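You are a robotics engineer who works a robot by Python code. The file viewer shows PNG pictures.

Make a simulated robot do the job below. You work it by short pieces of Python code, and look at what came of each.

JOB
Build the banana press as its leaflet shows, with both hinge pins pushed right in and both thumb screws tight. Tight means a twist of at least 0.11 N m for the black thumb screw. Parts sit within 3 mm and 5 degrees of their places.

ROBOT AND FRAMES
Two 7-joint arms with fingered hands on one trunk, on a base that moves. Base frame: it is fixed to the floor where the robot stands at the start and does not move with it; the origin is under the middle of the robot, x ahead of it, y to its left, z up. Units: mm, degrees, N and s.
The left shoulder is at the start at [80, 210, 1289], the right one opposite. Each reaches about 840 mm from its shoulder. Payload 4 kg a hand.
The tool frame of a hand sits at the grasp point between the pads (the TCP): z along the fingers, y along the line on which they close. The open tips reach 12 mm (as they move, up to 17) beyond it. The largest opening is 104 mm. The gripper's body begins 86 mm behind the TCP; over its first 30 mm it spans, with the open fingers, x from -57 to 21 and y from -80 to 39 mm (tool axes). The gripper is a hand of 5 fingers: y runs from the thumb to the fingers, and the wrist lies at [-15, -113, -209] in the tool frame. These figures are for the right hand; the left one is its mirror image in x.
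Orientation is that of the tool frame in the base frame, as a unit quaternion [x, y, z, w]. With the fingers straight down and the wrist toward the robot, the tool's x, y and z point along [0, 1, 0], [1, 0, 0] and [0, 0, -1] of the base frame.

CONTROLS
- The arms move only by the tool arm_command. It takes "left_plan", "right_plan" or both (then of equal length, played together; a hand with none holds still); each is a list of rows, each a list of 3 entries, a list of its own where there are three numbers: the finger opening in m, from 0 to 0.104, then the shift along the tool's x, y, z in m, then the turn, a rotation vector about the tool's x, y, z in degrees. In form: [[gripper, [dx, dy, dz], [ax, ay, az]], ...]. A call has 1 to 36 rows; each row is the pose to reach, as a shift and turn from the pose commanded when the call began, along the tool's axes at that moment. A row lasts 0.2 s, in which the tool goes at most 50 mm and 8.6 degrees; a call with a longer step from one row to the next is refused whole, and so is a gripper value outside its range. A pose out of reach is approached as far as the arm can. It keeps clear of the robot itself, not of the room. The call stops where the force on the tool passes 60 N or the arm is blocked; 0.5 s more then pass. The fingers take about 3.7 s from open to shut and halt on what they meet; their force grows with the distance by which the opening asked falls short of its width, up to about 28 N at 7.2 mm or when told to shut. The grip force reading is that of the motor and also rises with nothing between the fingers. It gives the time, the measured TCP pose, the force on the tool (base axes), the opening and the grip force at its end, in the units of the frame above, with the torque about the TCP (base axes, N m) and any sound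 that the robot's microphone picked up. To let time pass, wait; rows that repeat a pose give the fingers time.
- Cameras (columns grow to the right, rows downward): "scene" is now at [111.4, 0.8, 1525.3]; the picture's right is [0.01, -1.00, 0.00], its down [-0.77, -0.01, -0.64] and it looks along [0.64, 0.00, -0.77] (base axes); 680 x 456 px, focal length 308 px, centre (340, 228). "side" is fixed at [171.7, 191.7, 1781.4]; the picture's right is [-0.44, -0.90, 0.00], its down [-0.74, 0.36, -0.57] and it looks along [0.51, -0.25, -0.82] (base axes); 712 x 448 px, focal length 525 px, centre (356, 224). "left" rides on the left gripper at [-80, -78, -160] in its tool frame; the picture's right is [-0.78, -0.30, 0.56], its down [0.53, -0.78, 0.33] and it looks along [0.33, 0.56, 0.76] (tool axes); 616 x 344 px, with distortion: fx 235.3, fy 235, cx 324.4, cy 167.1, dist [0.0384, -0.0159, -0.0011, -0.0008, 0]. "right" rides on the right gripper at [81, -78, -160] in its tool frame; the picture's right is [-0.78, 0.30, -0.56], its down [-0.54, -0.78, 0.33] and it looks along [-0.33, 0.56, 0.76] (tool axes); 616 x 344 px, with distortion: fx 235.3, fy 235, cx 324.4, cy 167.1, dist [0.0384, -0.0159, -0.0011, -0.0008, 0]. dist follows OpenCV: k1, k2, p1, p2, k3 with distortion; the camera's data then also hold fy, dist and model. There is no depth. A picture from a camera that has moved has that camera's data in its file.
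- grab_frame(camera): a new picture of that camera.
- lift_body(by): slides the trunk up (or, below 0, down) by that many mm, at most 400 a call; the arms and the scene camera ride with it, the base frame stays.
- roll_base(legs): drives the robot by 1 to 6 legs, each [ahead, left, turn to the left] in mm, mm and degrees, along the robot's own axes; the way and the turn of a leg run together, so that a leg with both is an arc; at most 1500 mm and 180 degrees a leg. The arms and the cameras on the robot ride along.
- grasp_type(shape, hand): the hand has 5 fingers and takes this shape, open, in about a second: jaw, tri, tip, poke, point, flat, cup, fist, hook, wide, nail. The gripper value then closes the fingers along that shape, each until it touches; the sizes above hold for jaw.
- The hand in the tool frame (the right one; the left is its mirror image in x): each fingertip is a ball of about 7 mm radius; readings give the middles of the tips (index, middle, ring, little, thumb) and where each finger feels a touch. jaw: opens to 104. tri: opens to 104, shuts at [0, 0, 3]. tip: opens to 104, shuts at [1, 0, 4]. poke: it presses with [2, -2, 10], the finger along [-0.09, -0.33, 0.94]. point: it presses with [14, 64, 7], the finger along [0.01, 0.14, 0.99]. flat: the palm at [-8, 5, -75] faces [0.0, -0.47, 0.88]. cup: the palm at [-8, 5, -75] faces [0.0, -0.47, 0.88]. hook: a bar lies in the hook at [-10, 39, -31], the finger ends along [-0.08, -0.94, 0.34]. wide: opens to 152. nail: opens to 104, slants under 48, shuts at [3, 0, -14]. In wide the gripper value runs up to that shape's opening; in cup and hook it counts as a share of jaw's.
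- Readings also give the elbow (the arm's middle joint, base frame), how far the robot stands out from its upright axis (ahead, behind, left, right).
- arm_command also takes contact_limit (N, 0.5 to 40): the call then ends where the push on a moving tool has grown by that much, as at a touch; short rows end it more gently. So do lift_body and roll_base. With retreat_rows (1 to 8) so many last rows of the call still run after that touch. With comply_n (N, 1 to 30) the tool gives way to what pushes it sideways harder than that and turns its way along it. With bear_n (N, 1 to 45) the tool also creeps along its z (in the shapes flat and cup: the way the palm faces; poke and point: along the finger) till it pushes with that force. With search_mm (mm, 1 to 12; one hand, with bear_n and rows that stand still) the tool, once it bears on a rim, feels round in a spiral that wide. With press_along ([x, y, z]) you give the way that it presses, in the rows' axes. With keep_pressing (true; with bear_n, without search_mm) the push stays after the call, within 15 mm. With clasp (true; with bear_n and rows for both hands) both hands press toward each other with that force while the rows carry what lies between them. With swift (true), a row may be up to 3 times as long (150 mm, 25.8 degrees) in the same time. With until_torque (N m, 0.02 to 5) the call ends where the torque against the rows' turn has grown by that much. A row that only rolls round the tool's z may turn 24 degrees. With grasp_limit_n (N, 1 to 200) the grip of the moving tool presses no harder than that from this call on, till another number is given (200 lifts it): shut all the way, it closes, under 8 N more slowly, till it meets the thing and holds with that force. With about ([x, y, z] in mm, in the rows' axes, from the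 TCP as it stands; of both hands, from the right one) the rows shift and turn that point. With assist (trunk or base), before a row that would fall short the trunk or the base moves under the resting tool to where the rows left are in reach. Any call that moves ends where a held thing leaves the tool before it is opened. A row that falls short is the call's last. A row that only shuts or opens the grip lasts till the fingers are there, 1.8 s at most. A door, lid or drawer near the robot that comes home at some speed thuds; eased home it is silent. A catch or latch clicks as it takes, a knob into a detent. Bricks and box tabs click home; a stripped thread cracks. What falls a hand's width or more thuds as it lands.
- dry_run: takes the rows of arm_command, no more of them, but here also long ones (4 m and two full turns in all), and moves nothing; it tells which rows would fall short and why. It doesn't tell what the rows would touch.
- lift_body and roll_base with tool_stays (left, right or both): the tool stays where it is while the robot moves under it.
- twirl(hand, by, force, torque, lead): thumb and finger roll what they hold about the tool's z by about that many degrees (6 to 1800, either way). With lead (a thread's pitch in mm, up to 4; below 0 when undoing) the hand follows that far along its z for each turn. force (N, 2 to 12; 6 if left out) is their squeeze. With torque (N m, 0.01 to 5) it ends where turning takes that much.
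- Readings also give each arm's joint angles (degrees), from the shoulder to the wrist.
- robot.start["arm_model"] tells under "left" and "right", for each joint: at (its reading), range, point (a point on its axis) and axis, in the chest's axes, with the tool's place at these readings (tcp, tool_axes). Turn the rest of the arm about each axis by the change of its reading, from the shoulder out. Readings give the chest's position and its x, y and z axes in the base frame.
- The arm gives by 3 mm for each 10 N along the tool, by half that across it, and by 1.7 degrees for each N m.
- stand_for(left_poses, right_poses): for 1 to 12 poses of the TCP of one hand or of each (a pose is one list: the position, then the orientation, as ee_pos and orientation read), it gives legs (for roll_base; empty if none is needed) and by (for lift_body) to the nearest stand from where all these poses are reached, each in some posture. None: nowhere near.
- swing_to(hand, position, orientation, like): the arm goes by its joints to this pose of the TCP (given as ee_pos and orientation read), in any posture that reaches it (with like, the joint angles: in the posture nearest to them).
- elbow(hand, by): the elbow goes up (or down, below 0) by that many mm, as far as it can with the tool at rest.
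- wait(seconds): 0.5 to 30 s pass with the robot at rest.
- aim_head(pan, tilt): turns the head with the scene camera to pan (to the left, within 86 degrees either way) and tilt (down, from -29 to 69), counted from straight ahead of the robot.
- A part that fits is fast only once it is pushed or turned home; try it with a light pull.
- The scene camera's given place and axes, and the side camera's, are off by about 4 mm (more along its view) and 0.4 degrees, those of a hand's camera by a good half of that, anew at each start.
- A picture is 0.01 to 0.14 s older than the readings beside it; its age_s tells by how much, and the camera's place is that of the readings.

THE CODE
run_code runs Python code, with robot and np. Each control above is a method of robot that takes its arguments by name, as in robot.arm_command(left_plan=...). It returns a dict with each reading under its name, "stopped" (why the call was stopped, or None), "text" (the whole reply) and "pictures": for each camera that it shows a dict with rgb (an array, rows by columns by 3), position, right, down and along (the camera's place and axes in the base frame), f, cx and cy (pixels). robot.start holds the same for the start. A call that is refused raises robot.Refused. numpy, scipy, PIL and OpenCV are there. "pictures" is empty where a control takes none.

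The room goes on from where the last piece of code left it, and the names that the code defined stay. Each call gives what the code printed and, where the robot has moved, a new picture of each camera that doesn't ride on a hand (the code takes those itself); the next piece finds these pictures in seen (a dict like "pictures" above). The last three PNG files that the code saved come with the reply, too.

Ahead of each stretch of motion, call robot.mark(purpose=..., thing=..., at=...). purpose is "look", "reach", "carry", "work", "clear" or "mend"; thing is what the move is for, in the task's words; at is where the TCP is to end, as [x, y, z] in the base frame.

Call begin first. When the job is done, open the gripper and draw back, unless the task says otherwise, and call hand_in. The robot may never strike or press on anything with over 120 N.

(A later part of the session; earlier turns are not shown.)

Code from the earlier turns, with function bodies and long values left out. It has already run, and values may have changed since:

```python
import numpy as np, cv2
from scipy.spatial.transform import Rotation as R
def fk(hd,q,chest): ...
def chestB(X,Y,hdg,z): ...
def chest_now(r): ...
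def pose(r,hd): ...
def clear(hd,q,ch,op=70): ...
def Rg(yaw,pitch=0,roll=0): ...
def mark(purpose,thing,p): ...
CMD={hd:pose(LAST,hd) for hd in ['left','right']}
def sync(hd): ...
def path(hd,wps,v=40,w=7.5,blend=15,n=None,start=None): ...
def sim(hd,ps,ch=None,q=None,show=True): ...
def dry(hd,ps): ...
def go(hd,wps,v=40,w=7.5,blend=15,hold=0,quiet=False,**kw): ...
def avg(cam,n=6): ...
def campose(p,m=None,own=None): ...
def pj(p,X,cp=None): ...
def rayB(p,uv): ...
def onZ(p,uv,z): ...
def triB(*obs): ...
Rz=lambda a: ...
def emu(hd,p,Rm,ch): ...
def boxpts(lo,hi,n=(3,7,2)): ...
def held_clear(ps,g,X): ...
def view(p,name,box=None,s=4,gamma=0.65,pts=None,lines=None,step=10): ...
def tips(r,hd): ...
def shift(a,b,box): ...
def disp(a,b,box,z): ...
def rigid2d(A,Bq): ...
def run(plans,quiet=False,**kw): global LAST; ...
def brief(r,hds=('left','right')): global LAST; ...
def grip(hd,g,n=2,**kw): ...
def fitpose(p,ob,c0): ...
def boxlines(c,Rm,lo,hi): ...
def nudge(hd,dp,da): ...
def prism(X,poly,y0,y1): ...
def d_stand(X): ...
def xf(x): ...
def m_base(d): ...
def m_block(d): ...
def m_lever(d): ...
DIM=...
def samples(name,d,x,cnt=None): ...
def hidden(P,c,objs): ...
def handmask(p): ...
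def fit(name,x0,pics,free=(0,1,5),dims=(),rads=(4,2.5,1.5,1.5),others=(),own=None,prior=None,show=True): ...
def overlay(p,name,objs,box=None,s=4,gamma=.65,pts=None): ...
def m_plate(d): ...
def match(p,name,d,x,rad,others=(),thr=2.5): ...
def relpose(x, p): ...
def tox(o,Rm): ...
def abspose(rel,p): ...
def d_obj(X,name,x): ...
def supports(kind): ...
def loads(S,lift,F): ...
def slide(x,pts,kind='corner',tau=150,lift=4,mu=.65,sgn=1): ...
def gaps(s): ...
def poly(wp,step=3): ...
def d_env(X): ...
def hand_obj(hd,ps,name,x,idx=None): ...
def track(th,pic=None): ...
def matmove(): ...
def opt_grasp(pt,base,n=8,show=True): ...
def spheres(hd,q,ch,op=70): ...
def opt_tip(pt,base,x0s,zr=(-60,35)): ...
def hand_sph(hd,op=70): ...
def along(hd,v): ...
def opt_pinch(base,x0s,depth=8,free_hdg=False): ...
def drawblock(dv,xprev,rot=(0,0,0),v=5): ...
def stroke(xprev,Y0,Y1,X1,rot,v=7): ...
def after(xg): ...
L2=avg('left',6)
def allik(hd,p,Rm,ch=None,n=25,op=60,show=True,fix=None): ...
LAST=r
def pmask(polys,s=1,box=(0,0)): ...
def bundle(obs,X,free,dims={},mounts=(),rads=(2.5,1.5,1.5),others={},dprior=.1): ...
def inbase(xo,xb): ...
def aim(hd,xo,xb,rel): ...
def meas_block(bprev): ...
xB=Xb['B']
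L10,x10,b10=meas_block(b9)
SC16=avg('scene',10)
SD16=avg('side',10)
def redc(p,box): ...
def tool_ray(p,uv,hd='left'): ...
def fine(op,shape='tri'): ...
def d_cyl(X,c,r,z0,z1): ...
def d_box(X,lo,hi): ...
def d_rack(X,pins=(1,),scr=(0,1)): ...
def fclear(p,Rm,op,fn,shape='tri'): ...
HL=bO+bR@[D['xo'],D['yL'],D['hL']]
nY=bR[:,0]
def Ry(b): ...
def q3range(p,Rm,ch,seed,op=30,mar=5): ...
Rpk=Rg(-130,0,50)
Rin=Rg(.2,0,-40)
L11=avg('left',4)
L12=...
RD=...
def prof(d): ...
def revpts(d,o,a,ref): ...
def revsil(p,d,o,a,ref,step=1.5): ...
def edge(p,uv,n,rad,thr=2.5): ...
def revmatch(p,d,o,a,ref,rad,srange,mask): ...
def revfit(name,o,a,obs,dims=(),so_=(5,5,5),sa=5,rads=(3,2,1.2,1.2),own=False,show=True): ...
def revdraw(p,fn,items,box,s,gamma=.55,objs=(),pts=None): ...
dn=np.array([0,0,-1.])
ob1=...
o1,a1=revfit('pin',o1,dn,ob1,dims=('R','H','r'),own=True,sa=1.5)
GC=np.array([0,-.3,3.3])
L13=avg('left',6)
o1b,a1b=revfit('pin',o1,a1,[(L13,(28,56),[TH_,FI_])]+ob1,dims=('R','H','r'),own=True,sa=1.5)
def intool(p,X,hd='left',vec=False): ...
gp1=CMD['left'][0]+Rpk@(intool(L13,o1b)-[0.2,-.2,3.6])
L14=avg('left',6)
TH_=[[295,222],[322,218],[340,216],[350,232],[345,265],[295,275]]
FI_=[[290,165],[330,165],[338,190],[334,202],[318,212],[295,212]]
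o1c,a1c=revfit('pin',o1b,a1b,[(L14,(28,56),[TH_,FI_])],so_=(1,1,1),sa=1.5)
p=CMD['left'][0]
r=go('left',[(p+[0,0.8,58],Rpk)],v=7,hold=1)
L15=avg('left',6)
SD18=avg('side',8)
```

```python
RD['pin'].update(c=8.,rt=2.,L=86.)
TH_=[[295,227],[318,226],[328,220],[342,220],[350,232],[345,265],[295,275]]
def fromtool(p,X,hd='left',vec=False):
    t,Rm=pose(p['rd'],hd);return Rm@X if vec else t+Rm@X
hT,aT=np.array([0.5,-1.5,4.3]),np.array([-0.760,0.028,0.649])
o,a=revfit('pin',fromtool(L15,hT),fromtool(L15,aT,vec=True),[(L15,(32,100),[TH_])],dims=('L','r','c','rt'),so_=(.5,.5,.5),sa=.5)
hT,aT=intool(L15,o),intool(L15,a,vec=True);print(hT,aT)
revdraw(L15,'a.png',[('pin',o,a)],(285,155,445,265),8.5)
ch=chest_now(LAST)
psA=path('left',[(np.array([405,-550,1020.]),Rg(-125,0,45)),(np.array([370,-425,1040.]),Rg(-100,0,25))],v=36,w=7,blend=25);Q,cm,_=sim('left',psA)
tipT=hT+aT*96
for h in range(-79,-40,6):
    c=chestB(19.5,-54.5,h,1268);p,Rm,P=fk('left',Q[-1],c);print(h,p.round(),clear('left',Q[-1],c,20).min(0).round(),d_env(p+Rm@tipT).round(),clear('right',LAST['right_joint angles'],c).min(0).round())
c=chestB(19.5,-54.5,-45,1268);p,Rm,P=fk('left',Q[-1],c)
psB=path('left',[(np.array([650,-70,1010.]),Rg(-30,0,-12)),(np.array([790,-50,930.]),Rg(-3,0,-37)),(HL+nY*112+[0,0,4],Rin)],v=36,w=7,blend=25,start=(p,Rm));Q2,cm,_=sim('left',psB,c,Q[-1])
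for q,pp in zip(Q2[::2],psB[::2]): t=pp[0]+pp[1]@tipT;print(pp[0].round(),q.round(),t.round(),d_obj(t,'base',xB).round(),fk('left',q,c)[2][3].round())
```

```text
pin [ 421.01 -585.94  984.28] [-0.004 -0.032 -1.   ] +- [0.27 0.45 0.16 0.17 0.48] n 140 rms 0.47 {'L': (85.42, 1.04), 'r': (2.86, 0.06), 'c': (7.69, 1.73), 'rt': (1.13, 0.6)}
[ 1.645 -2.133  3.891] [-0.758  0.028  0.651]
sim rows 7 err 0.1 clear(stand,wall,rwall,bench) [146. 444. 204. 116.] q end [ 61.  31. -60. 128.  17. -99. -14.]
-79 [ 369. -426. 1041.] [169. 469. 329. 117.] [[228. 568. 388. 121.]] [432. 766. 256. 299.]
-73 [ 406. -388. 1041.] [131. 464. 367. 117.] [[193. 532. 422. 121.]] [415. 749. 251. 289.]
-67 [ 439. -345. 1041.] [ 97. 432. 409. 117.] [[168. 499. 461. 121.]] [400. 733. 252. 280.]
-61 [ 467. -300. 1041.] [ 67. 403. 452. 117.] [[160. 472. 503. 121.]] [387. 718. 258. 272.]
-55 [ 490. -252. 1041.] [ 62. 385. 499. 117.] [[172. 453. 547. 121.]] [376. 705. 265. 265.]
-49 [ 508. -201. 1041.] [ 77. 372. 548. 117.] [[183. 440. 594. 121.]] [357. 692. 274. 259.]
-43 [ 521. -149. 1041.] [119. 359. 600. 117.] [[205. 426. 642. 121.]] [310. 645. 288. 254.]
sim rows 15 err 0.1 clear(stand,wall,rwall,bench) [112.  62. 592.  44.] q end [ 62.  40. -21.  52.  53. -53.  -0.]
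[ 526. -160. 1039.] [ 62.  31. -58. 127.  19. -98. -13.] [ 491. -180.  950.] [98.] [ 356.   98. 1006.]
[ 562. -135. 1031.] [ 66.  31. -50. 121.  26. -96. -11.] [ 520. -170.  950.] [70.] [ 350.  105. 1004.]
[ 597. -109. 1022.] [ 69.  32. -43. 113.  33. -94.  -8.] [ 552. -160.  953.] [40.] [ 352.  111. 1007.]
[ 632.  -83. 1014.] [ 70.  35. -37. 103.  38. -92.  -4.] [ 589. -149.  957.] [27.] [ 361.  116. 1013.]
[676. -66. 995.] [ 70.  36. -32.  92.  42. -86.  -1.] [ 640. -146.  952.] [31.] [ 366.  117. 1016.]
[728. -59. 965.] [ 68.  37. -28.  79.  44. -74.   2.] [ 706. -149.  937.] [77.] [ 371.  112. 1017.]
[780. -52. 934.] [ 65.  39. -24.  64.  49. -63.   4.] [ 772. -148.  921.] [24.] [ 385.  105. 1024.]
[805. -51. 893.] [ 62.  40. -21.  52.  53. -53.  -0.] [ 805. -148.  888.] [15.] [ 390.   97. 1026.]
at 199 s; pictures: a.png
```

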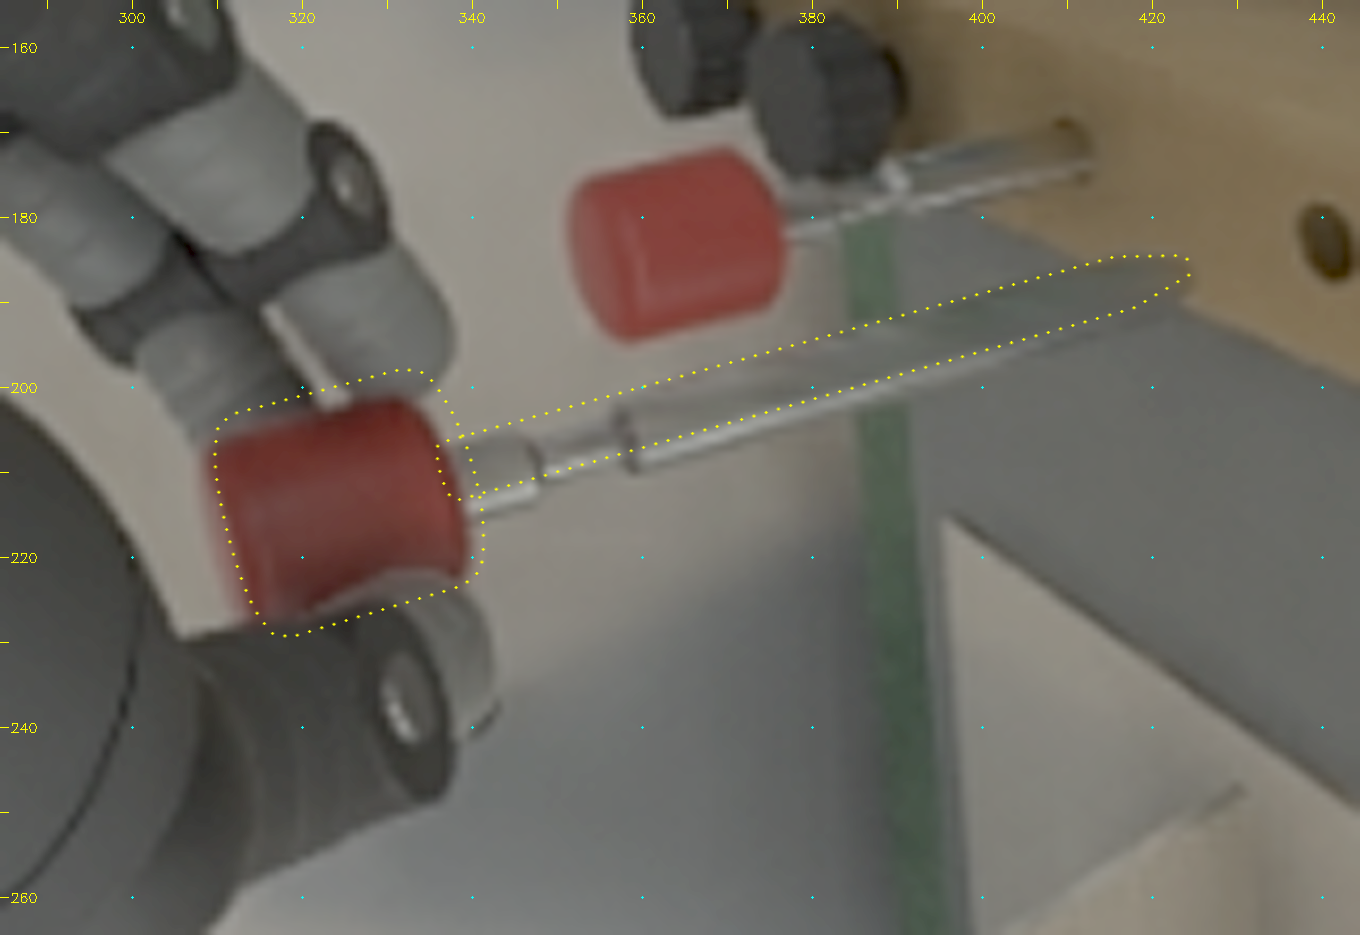

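```python
RD['pin'].update(c=8.,rt=2.,L=86.,r=3.8)
r=run({'left':psA})
cl=min(clear('left',r['left_joint angles'],chestB(19.5,-54.5,h,1268),20).min() for h in range(-79,-42,3));print(cl)
if not r['stopped'] and cl>45:
    r=robot.roll_base(legs=[[0,0,34]]);brief(r);sync('left');sync('right')
    L16=avg('left',6);SD19=avg('side',8);SC19=avg('scene',8)
    view(L16,'a.png',(285,155,445,265),8.5,gamma=.55)
    P=np.array([fromtool(L16,hT),fromtool(L16,tipT)])
    for p,fn in ((SD19,'b.png'),(SC19,'c.png')):
        u,v=pj(p,P).mean(0);view(p,fn,(u-45,v-45,u+45,v+45),9,gamma=.55,pts=P)
```

```text
off left [-0.5 -0.1  1.5] [-0.1 -0.3 -0. ]
t 200.6 stopped: None | chest [  19.2  -54.2 1267.8] -78.9
  left [ 369.5 -425.1 1041.5] F [ 1.1  0.1 -0.2] T [-0.01 -0.01 -0.02] op 14.5 gf 14.6 q [ 61.  31. -60. 129.  17. -99. -14.] elb [ 384. -119. 1006.]
   left_touch : [[-6.8, 8.0, 4.6], [7.6, 8.3, 2.7], None, None, [0.9, -13.5, 4.0]]
62.47040460820348
t 202.7 stopped: None | chest [  19.7  -54.6 1267.3] -45.3
  left [ 517.1 -169.6 1040.4] F [ 0.1 -0.1 -0.1] T [ 0.05 -0.02  0.02] op 13.5 gf 9.8 q [ 60.  31. -60. 129.  17. -99. -14.] elb [ 363.   95. 1004.]
  right [ 178.9 -465.4 1089.4] F [ 0.8  0.2 -0.3] T [0.01 0.01 0.  ] op 96.0 gf 0.1 q [ -61.   62.   64.  131.  -50. -103.  -46.] elb [ 175. -168. 1119.]
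   left_touch : [[-6.0, 8.2, 4.9], [7.8, 7.9, 2.8], None, None, [0.3, -12.2, 3.6]]
at 203 s; pictures: scene, side, a.png, b.png, c.png
```

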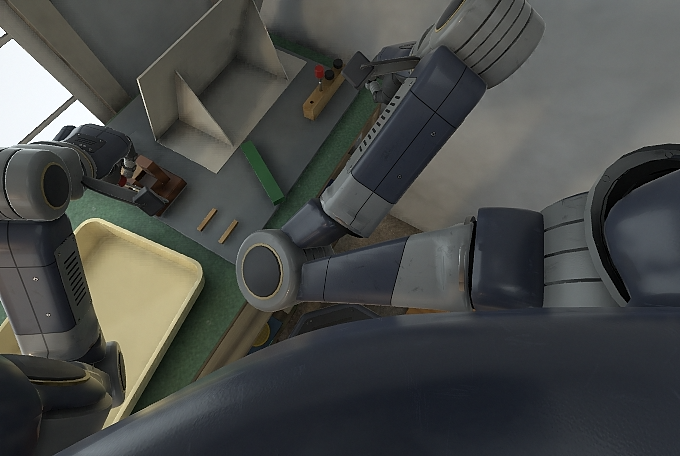

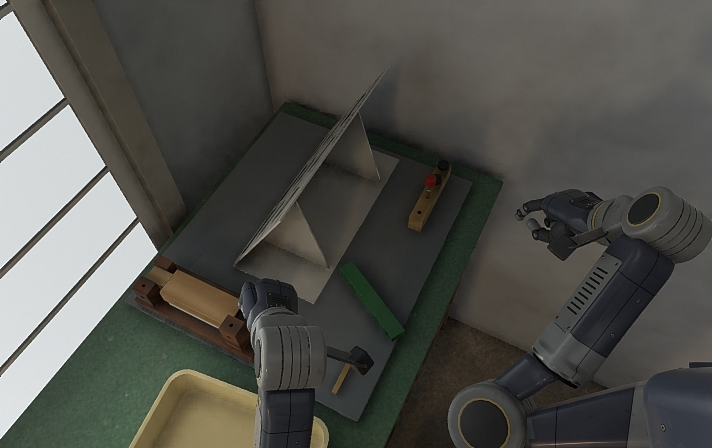

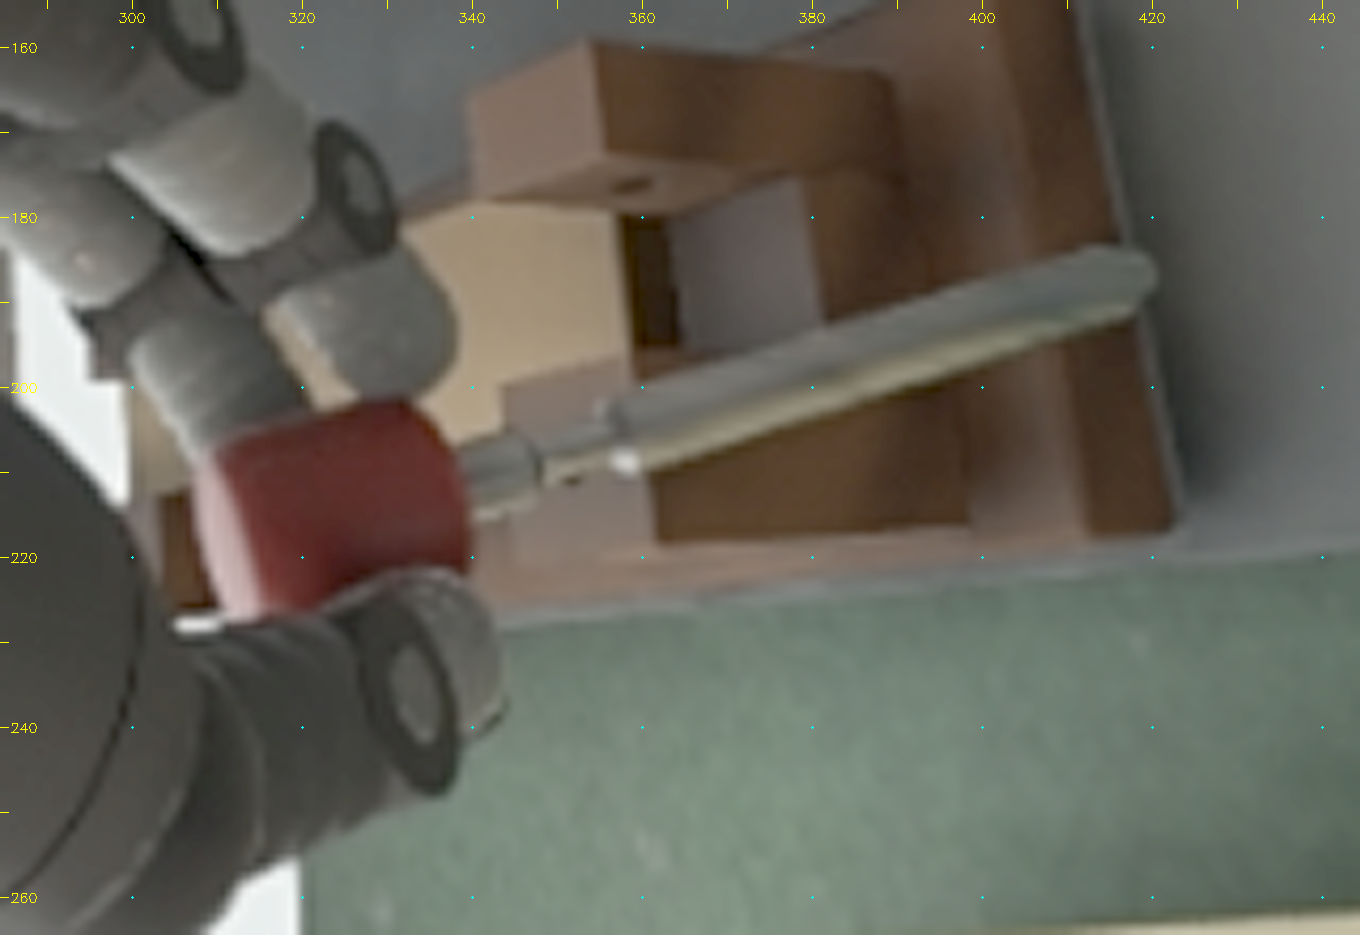

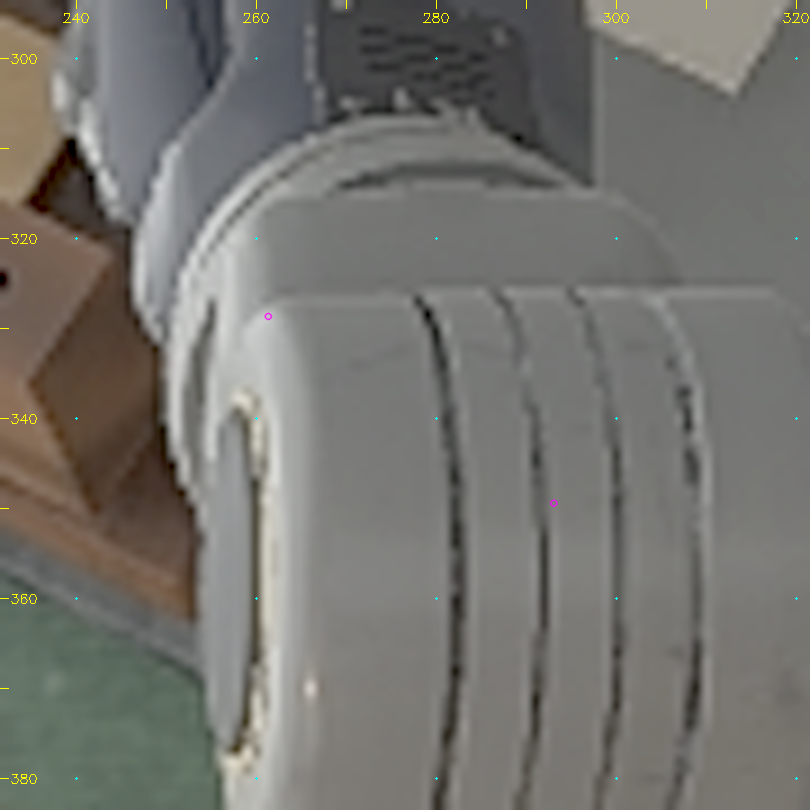

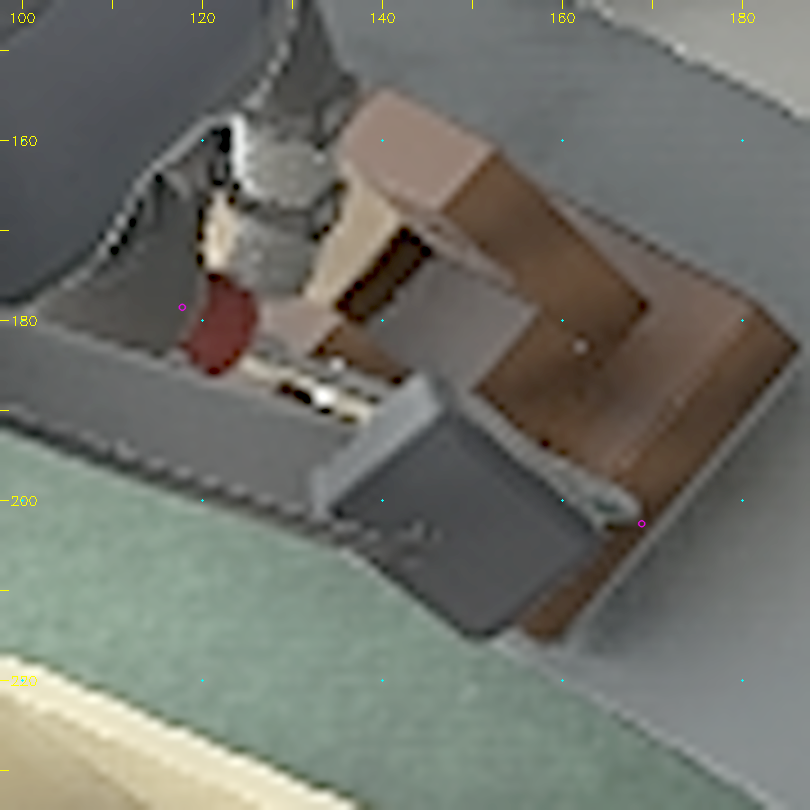

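```python
def chroma(p):
    q=dict(p);a=np.asarray(p['rgb'],np.float32);f=(a[...,0]-a[...,1])/(a[...,0]+a[...,1]+10)*200;q['_g']=cv2.GaussianBlur(np.dstack([f,0*f,0*f]),(0,0),.6);return q
def headfit(p,h,a):
    o,aa=revfit('pin',fromtool(p,h),fromtool(p,a,vec=True),[(chroma(p),(0,0),[TH_])],so_=(1,1,1),sa=.3,show=False);return intool(p,o)
def axis_from_tip(p,h,uv,Ltot):
    o,d=tool_ray(p,uv);b=(o-h)@d;t=-b+np.sqrt(b*b-((o-h)@(o-h)-Ltot**2));T=o+t*d;return (T-h)/Ltot,T
h0=np.array([0.6,-1.5,4.2]);a0=np.array([-0.762,0.028,0.647])
for p in (L14,L15,L16): print(headfit(p,h0,a0).round(2))
for Lt in (95,96,97,98):
    print(Lt,[np.degrees(np.arctan2(-a[0],a[2])).round(1) for a in (axis_from_tip(L15,h0,(424.6,187),Lt)[0],axis_from_tip(L16,h0,(420.6,186.6),Lt)[0])])
T=triB((L16,(420.6,186.6)),(SC19,(168.5,201.8)));print(T,intool(L16,T[0]),np.linalg.norm(intool(L16,T[0])-h0))
L16b=avg('left',4);print(robot.grab_frame(camera='left')['text'][:200])
view(L16b,'a.png',(385,170,435,205),20,gamma=.55,step=5);view(L15,'b.png',(385,170,435,205),20,gamma=.55,step=5)
```

```text
[ 0.61 -2.3   4.98]
[ 1.6  -1.16  3.69]
[ 0.   -3.72  5.79]
95 [np.float64(49.0), np.float64(47.3)]
96 [np.float64(48.2), np.float64(46.6)]
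97 [np.float64(47.5), np.float64(45.9)]
98 [np.float64(46.8), np.float64(45.3)]
(array([ 492.381, -186.474,  941.818]), array([-0. , -0. , -0. ,  0.1])) [-68.703   5.531  76.558] 100.43877603976058
taken
at 203 s; pictures: a.png, b.png
```

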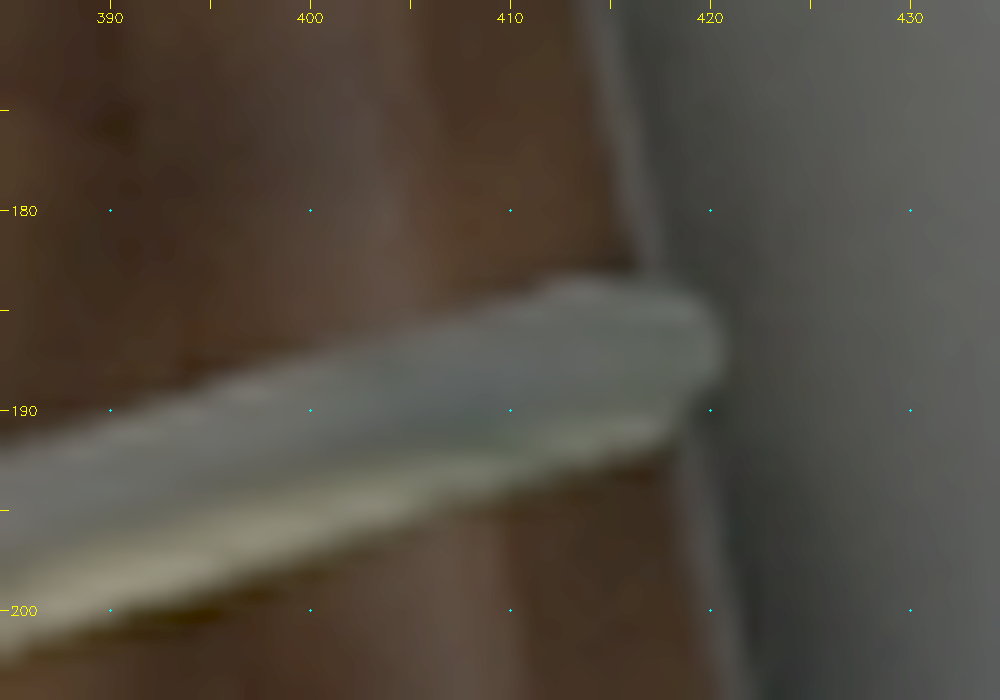

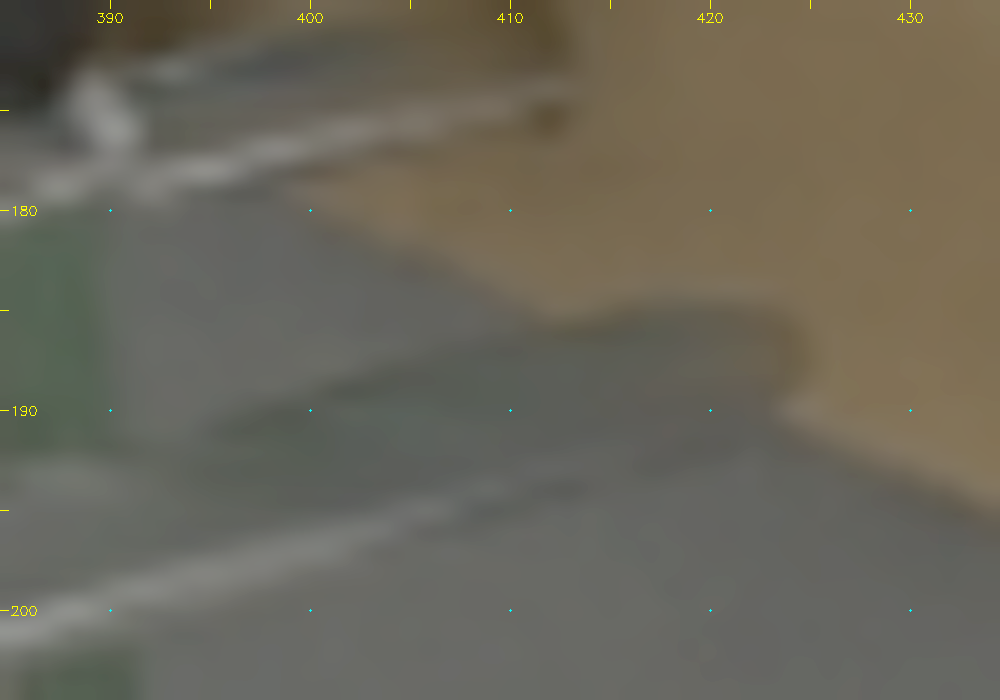

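```python
def turn_to(Rm,aT,w):
    v=Rm@aT;ax=np.cross(v,w);return R.from_rotvec(ax/np.linalg.norm(ax)*np.arctan2(np.linalg.norm(ax),v@w)).as_matrix()@Rm
RD['pin'].update(c=6.,rt=2.4,L=85.,r=4.0)
aT,tipT=axis_from_tip(L16,h0,(419.6,186.8),95.5);print(aT,tipT)
Rin1=turn_to(Rin,aT,-nY);pe=HL+nY*20+[0,0,2]-Rin1@tipT
psB=path('left',[(np.array([650,-55,1015.]),Rg(-30,0,-14)),(pe+[-18,4,40],R.from_rotvec(np.radians([2,0,-3])).as_matrix()@Rin1),(pe,Rin1)],v=36,w=7,blend=25);Q2,cm,_=sim('left',psB)
dt=[d_obj(pp[0]+pp[1]@tipT,'base',xB)[0].round() for pp in psB];print(dt)
r=run({'left':psB+[psB[-1]]});print(r['left_fingertips'])
L17=avg('left',6);SD20=avg('side',6);SC20=avg('scene',6)
P=np.array([fromtool(L17,h0),fromtool(L17,tipT),HL])
overlay(L17,'a.png',[('base',xB)],(290,110,560,344),4.5,gamma=.55,pts=P)
for p,fn in ((SD20,'b.png'),(SC20,'c.png')):
    u,v=pj(p,P[1:]).mean(0);view(p,fn,(u-45,v-45,u+45,v+45),9,gamma=.55,pts=P)
```

```text
[-0.721  0.052  0.691] [-68.222   3.498  70.221]
sim rows 16 err 0.1 clear(stand,wall,rwall,bench) [111.  59. 590.  45.] q end [ 62.  42. -18.  46.  61. -56.  -9.]
[np.float64(93.0), np.float64(81.0), np.float64(68.0), np.float64(55.0), np.float64(43.0), np.float64(34.0), np.float64(33.0), np.float64(40.0), np.float64(41.0), np.float64(47.0), np.float64(68.0), np.float64(82.0), np.float64(55.0), np.float64(31.0), np.float64(22.0), np.float64(20.0)]
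  off left [-0.7  3.1  1.7] [-0.   0.   0.1]
t 206.5 stopped: None | chest [  20.9  -53.1 1266.6] -45.3
  left [805.5 -42.3 895.9] F [-0.3  0.2 -0.5] T [0.01 0.   0.01] op 13.4 gf 14.5 q [ 63.  42. -18.  47.  60. -56.  -8.] elb [ 397.  100. 1034.]
   left_touch : [[-6.1, 8.4, 5.0], [7.1, 8.4, 3.7], None, None, [1.0, -12.0, 3.9]]
[[-8.8, 12.0, 3.9], [7.7, 12.9, 4.5], [25.1, -3.9, -66.0], [37.2, -6.2, -70.8], [1.1, -17.4, 3.2]]
at 207 s; pictures: scene, side, a.png, b.png, c.png
```

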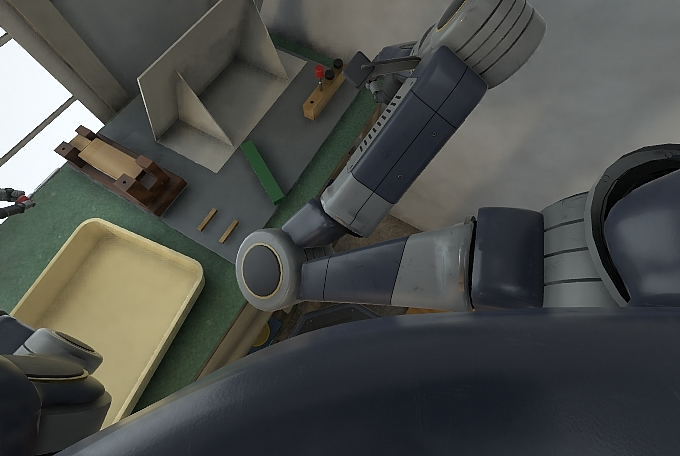

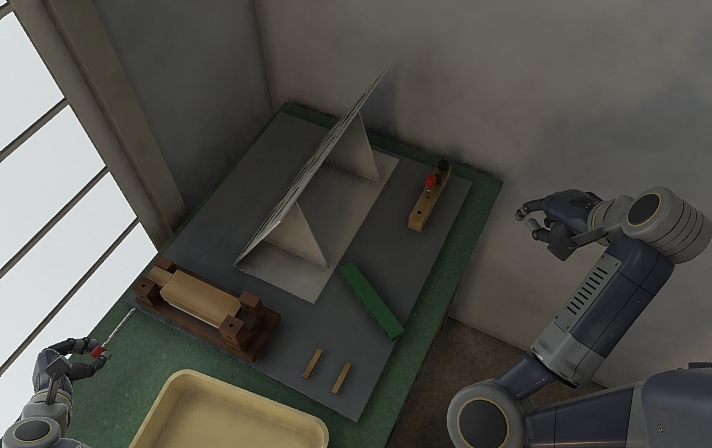

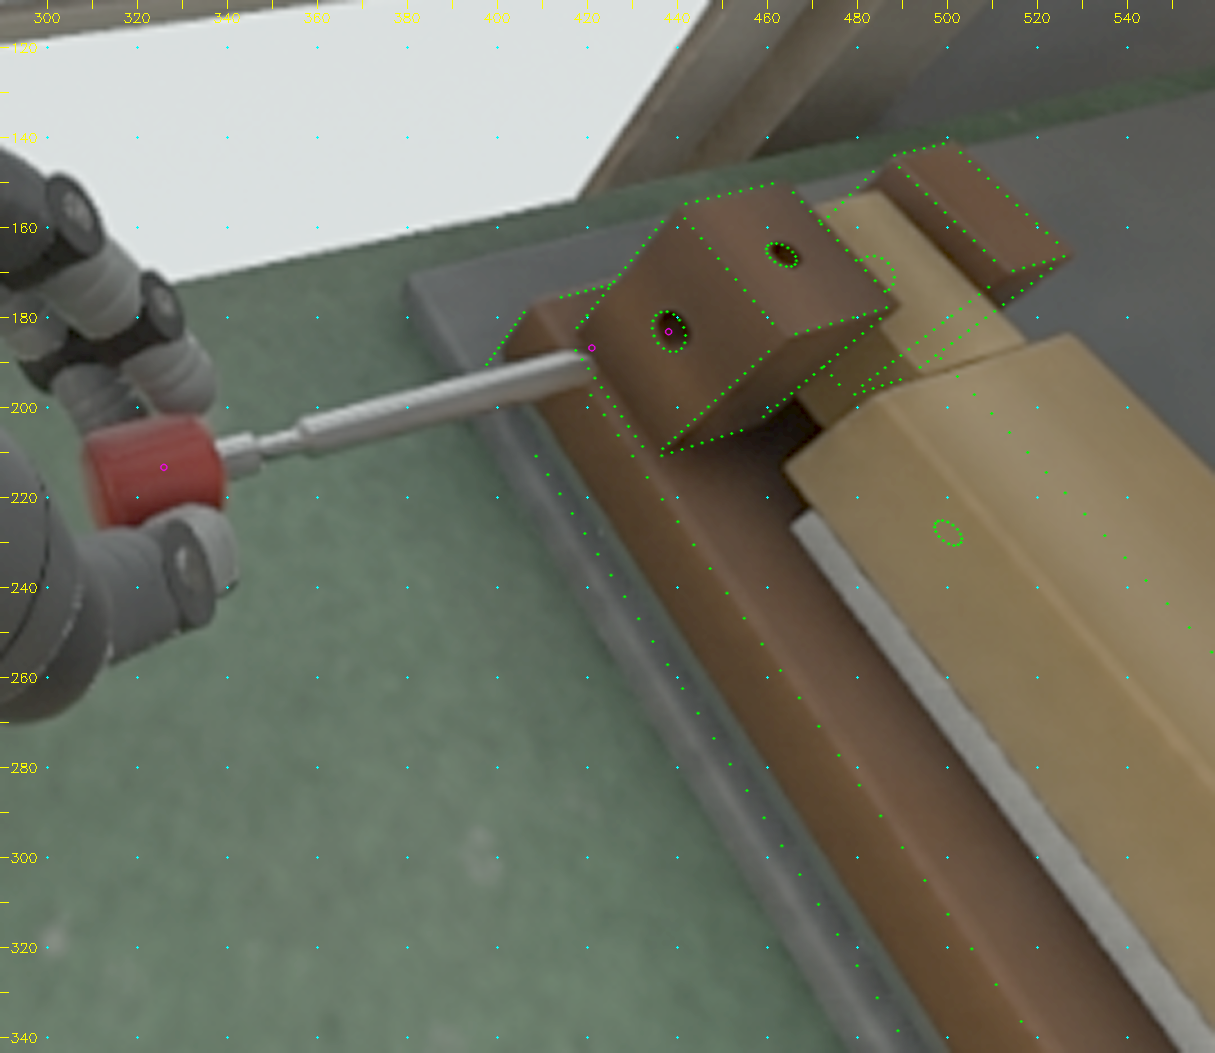

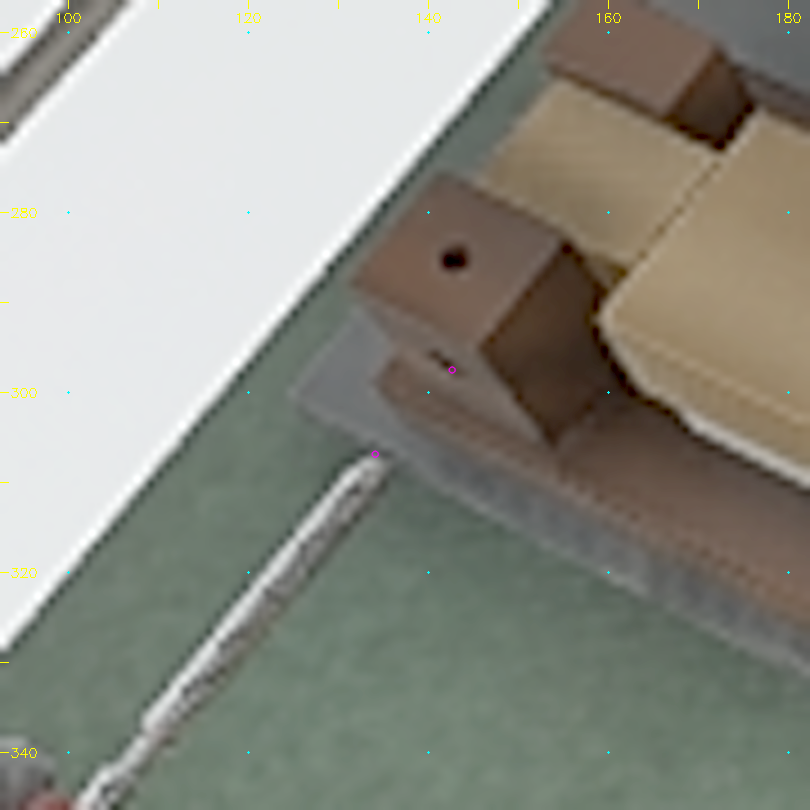

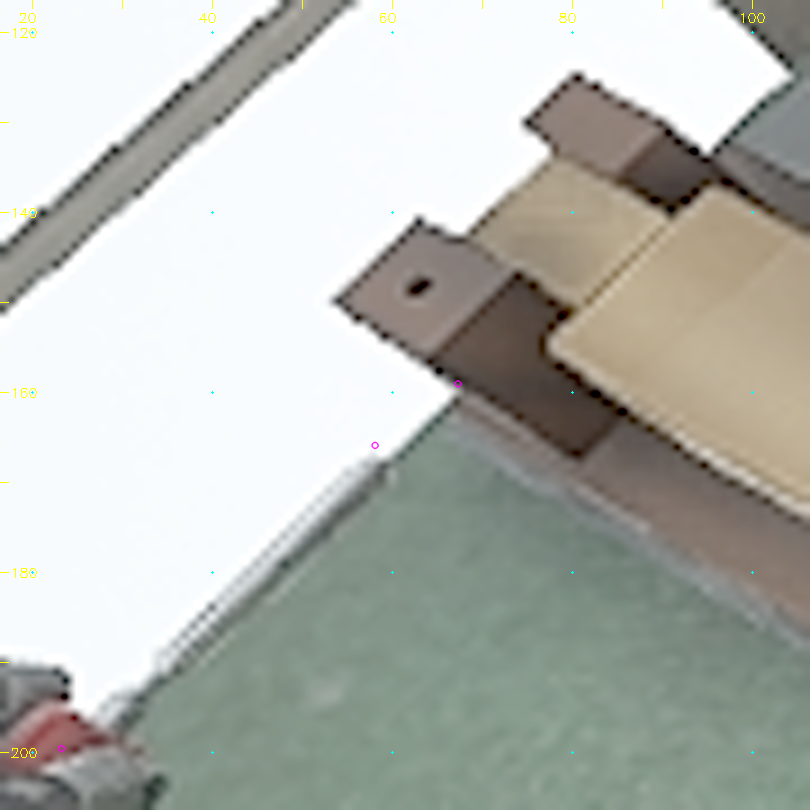

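```python
PM=[[295,160],[345,160],[425,180],[425,198],[345,225],[345,260],[295,275]]
L17['mask']=[PM];L16['mask']=[PM]
xKf=tox(*(lambda b,k:(b[0]+b[1]@k[0],b[1]@k[1]))(xf(xB),xf([0.1,-76.33,41.1,0,0,0])))
obs=[(p,n,k) for p in (L10,L17,SD20,SC20,L16) for n,k in (('block','K'),('base','B'))]
Xb=bundle(obs,{'K':xKf,'B':xB},{'K':(0,1,2,5),'B':(0,1,5)},{'base':['h','tL','hL','hT','tT','rh','xo']},[],rads=(2.5,1.5,1.2),dprior=1.)
xB=Xb['B'];xKf=Xb['K'];print(inbase(xKf,xB).round(2),[p['own'].round(2) for p in (L17,SD20,SC20)])
overlay(L17,'a.png',[('base',xB),('block',xKf)],(395,145,495,215),13,gamma=.55)
view(SD20,'b.png',(85,280,160,365),12,gamma=.55,step=5);view(L17,'c.png',(300,190,380,235),16,gamma=.55,step=5)
print(headfit(L17,h0,aT))
```

```text
n [135, 333, 145, 214, 189, 656, 172, 670, 0, 181] rms 0.308
  K [ 775.77 -208.51  871.79    0.      0.     89.99] +- [0.42 0.44 0.3  0.1 ]
  B [ 699.59 -208.63  830.      0.      0.     90.19] +- [0.41 0.41 0.06]
  {'ba.h': (30.92, 0.36), 'ba.tL': (81.0, 0.3), 'ba.hL': (59.0, 0.48), 'ba.hT': (83.31, 0.9), 'ba.tT': (104.73, 0.42), 'ba.rh': (4.41, 0.26), 'ba.xo': (45.38, 0.14)}
[ -0.13 -76.18  41.79   0.     0.    -0.19] [array([ 0.  ,  0.07,  0.97, -0.04, -0.13, -0.  ]), array([ 0.32,  0.05, -0.29, -0.11,  0.05, -0.02]), array([ 0.48,  0.18,  0.09, -0.04,  0.06,  0.01])]
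[ 0.35  -2.425  3.534]
at 207 s; pictures: a.png, b.png, c.png
```

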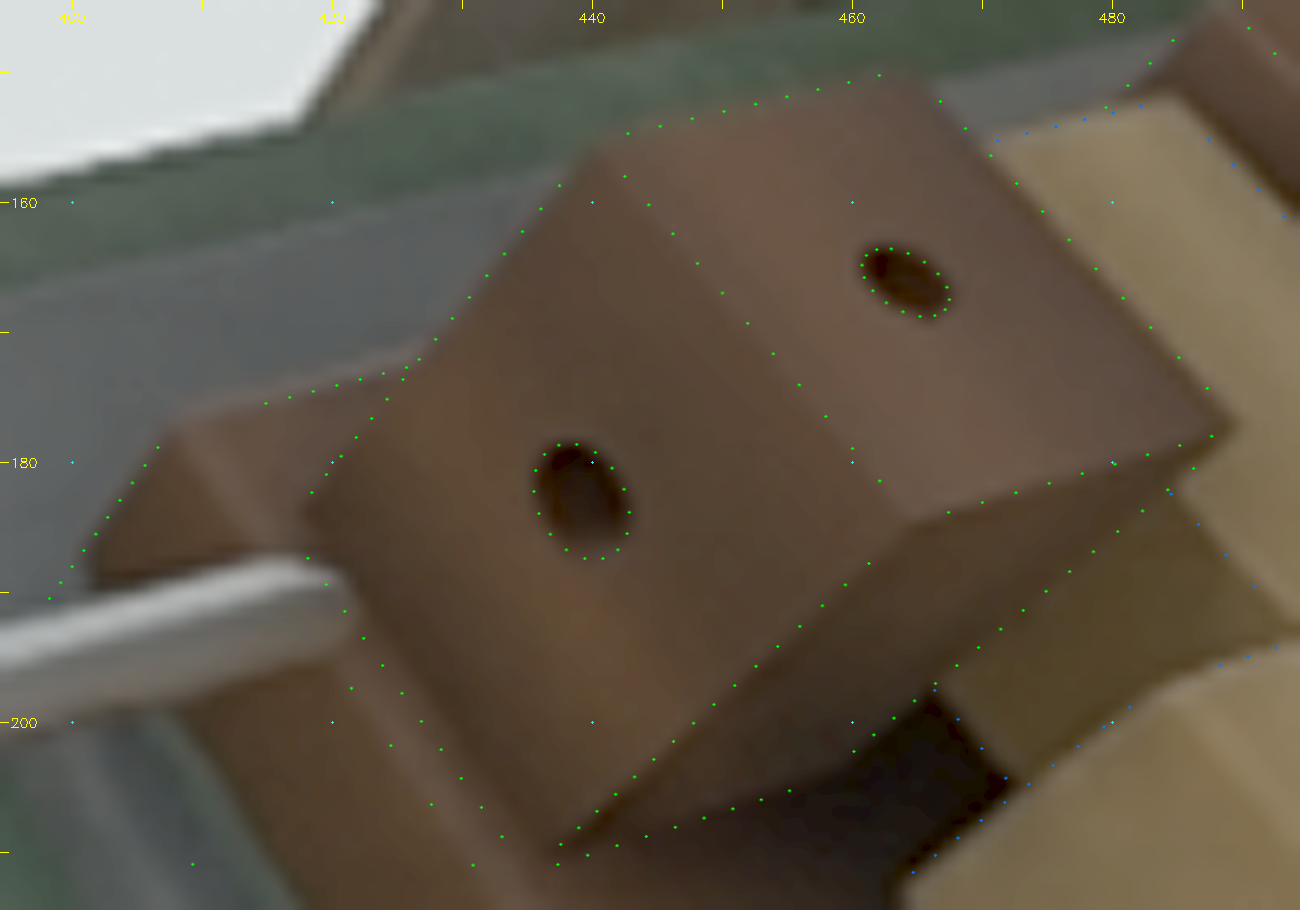

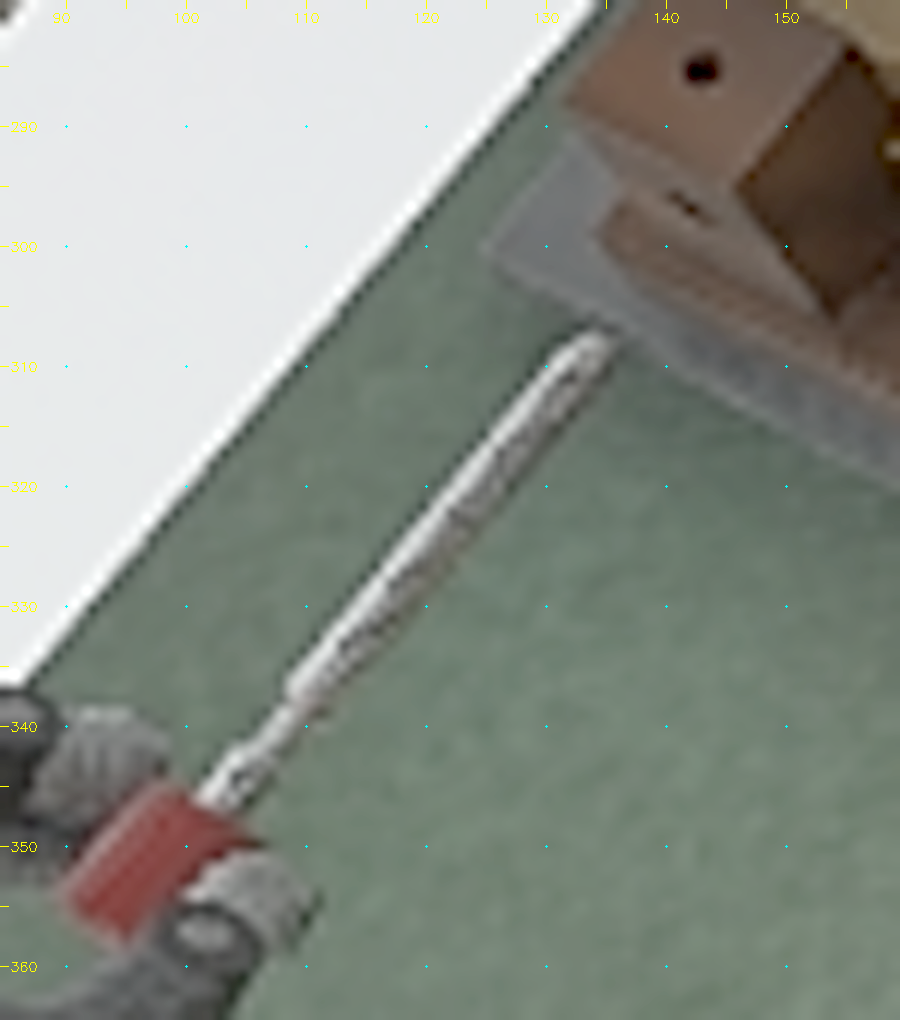

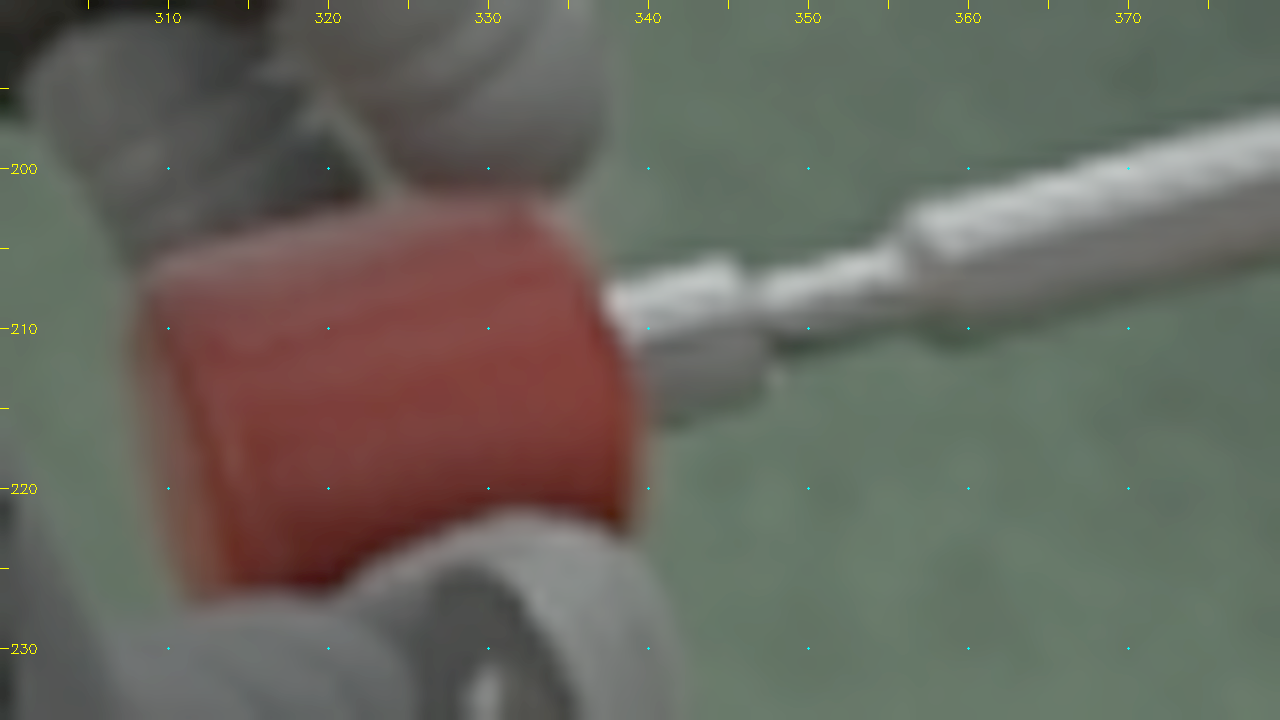

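```python
bO,bR=xf(xB);D=DIM['base'];HL=bO+bR@[D['xo'],D['yL'],D['hL']];HT=bO+bR@[D['xo'],D['yT'],D['hT']];nY=bR[:,0];print(HL)
def toworld(p,X,hd='left',vec=False):  # tool coordinates -> bench, in the picture's own corrected frame
    c,Rc=campose(p);c0,Rc0=campose(p,None,np.zeros(6));t,Rm=pose(p['rd'],hd)
    return Rc@Rc0.T@Rm@X if vec else c+Rc@Rc0.T@(t+Rm@X-c0)
def tool_ray(p,uv,hd='left'):
    o,d=rayB(p,uv);return intool(p,o,hd),intool(p,d,hd,True)
h0=np.array([0.3,-2.3,4.0])
for Lt in (93,94,95,96,97):
    a,T=axis_from_tip(L17,h0,(420.8,191.4),Lt);a15=axis_from_tip(L15,h0,(423.6,187.3),Lt)[0];print(Lt,(toworld(L17,T)-HL).round(2),toworld(L17,a,vec=True).round(3),'| in rack',toworld(L15,a15,vec=True).round(3))
for ob in ([(SD20,(134.6,307.7))],[(SC20,(58.3,167.4))],[(SD20,(134.6,307.7)),(SC20,(58.3,167.4))]):
    T=triB((L17,(420.8,191.4)),*ob);print((T[0]-HL).round(2),T[1])
print('head',toworld(L17,h0)-HL)
a,T=axis_from_tip(L17,h0,(420.8,191.4),95);o,aw=toworld(L17,h0),toworld(L17,a,vec=True);RD['pin']['L']=84.5
revdraw(SD20,'a.png',[('pin',o,aw)],(85,280,160,365),12,objs=[('base',xB)]);revdraw(SC20,'b.png',[('pin',o,aw)],(5,135,90,215),13,objs=[('base',xB)],gamma=1.);revdraw(L17,'c.png',[('pin',o,aw)],(300,165,450,235),9)
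```

```text
[ 804.914 -162.901  889.002]
93 [-3.79 25.38  1.5 ] [-0.027 -1.    -0.015] | in rack [ 0.005 -0.018 -1.   ]
94 [-3.31 24.39  0.34] [-0.022 -0.999 -0.027] | in rack [ 0.012 -0.031 -0.999]
95 [-2.85 23.42 -0.8 ] [-0.016 -0.999 -0.039] | in rack [ 0.018 -0.044 -0.999]
96 [-2.39 22.46 -1.92] [-0.011 -0.999 -0.05 ] | in rack [ 0.024 -0.056 -0.998]
97 [-1.93 21.52 -3.03] [-0.007 -0.998 -0.061] | in rack [ 0.03  -0.068 -0.997]
[-3.2  24.3   0.34] [ 0.  -0.1  0.1  0.2]
[-3.58 24.99  1.14] [ 0.  -0.1  0.   0.2]
[-3.4  24.71  0.94] [ 0.1 -0.2 -0.   0.3  0.2  0.1]
head [ -1.287 118.336   2.885]
at 207 s; pictures: a.png, b.png, c.png
```

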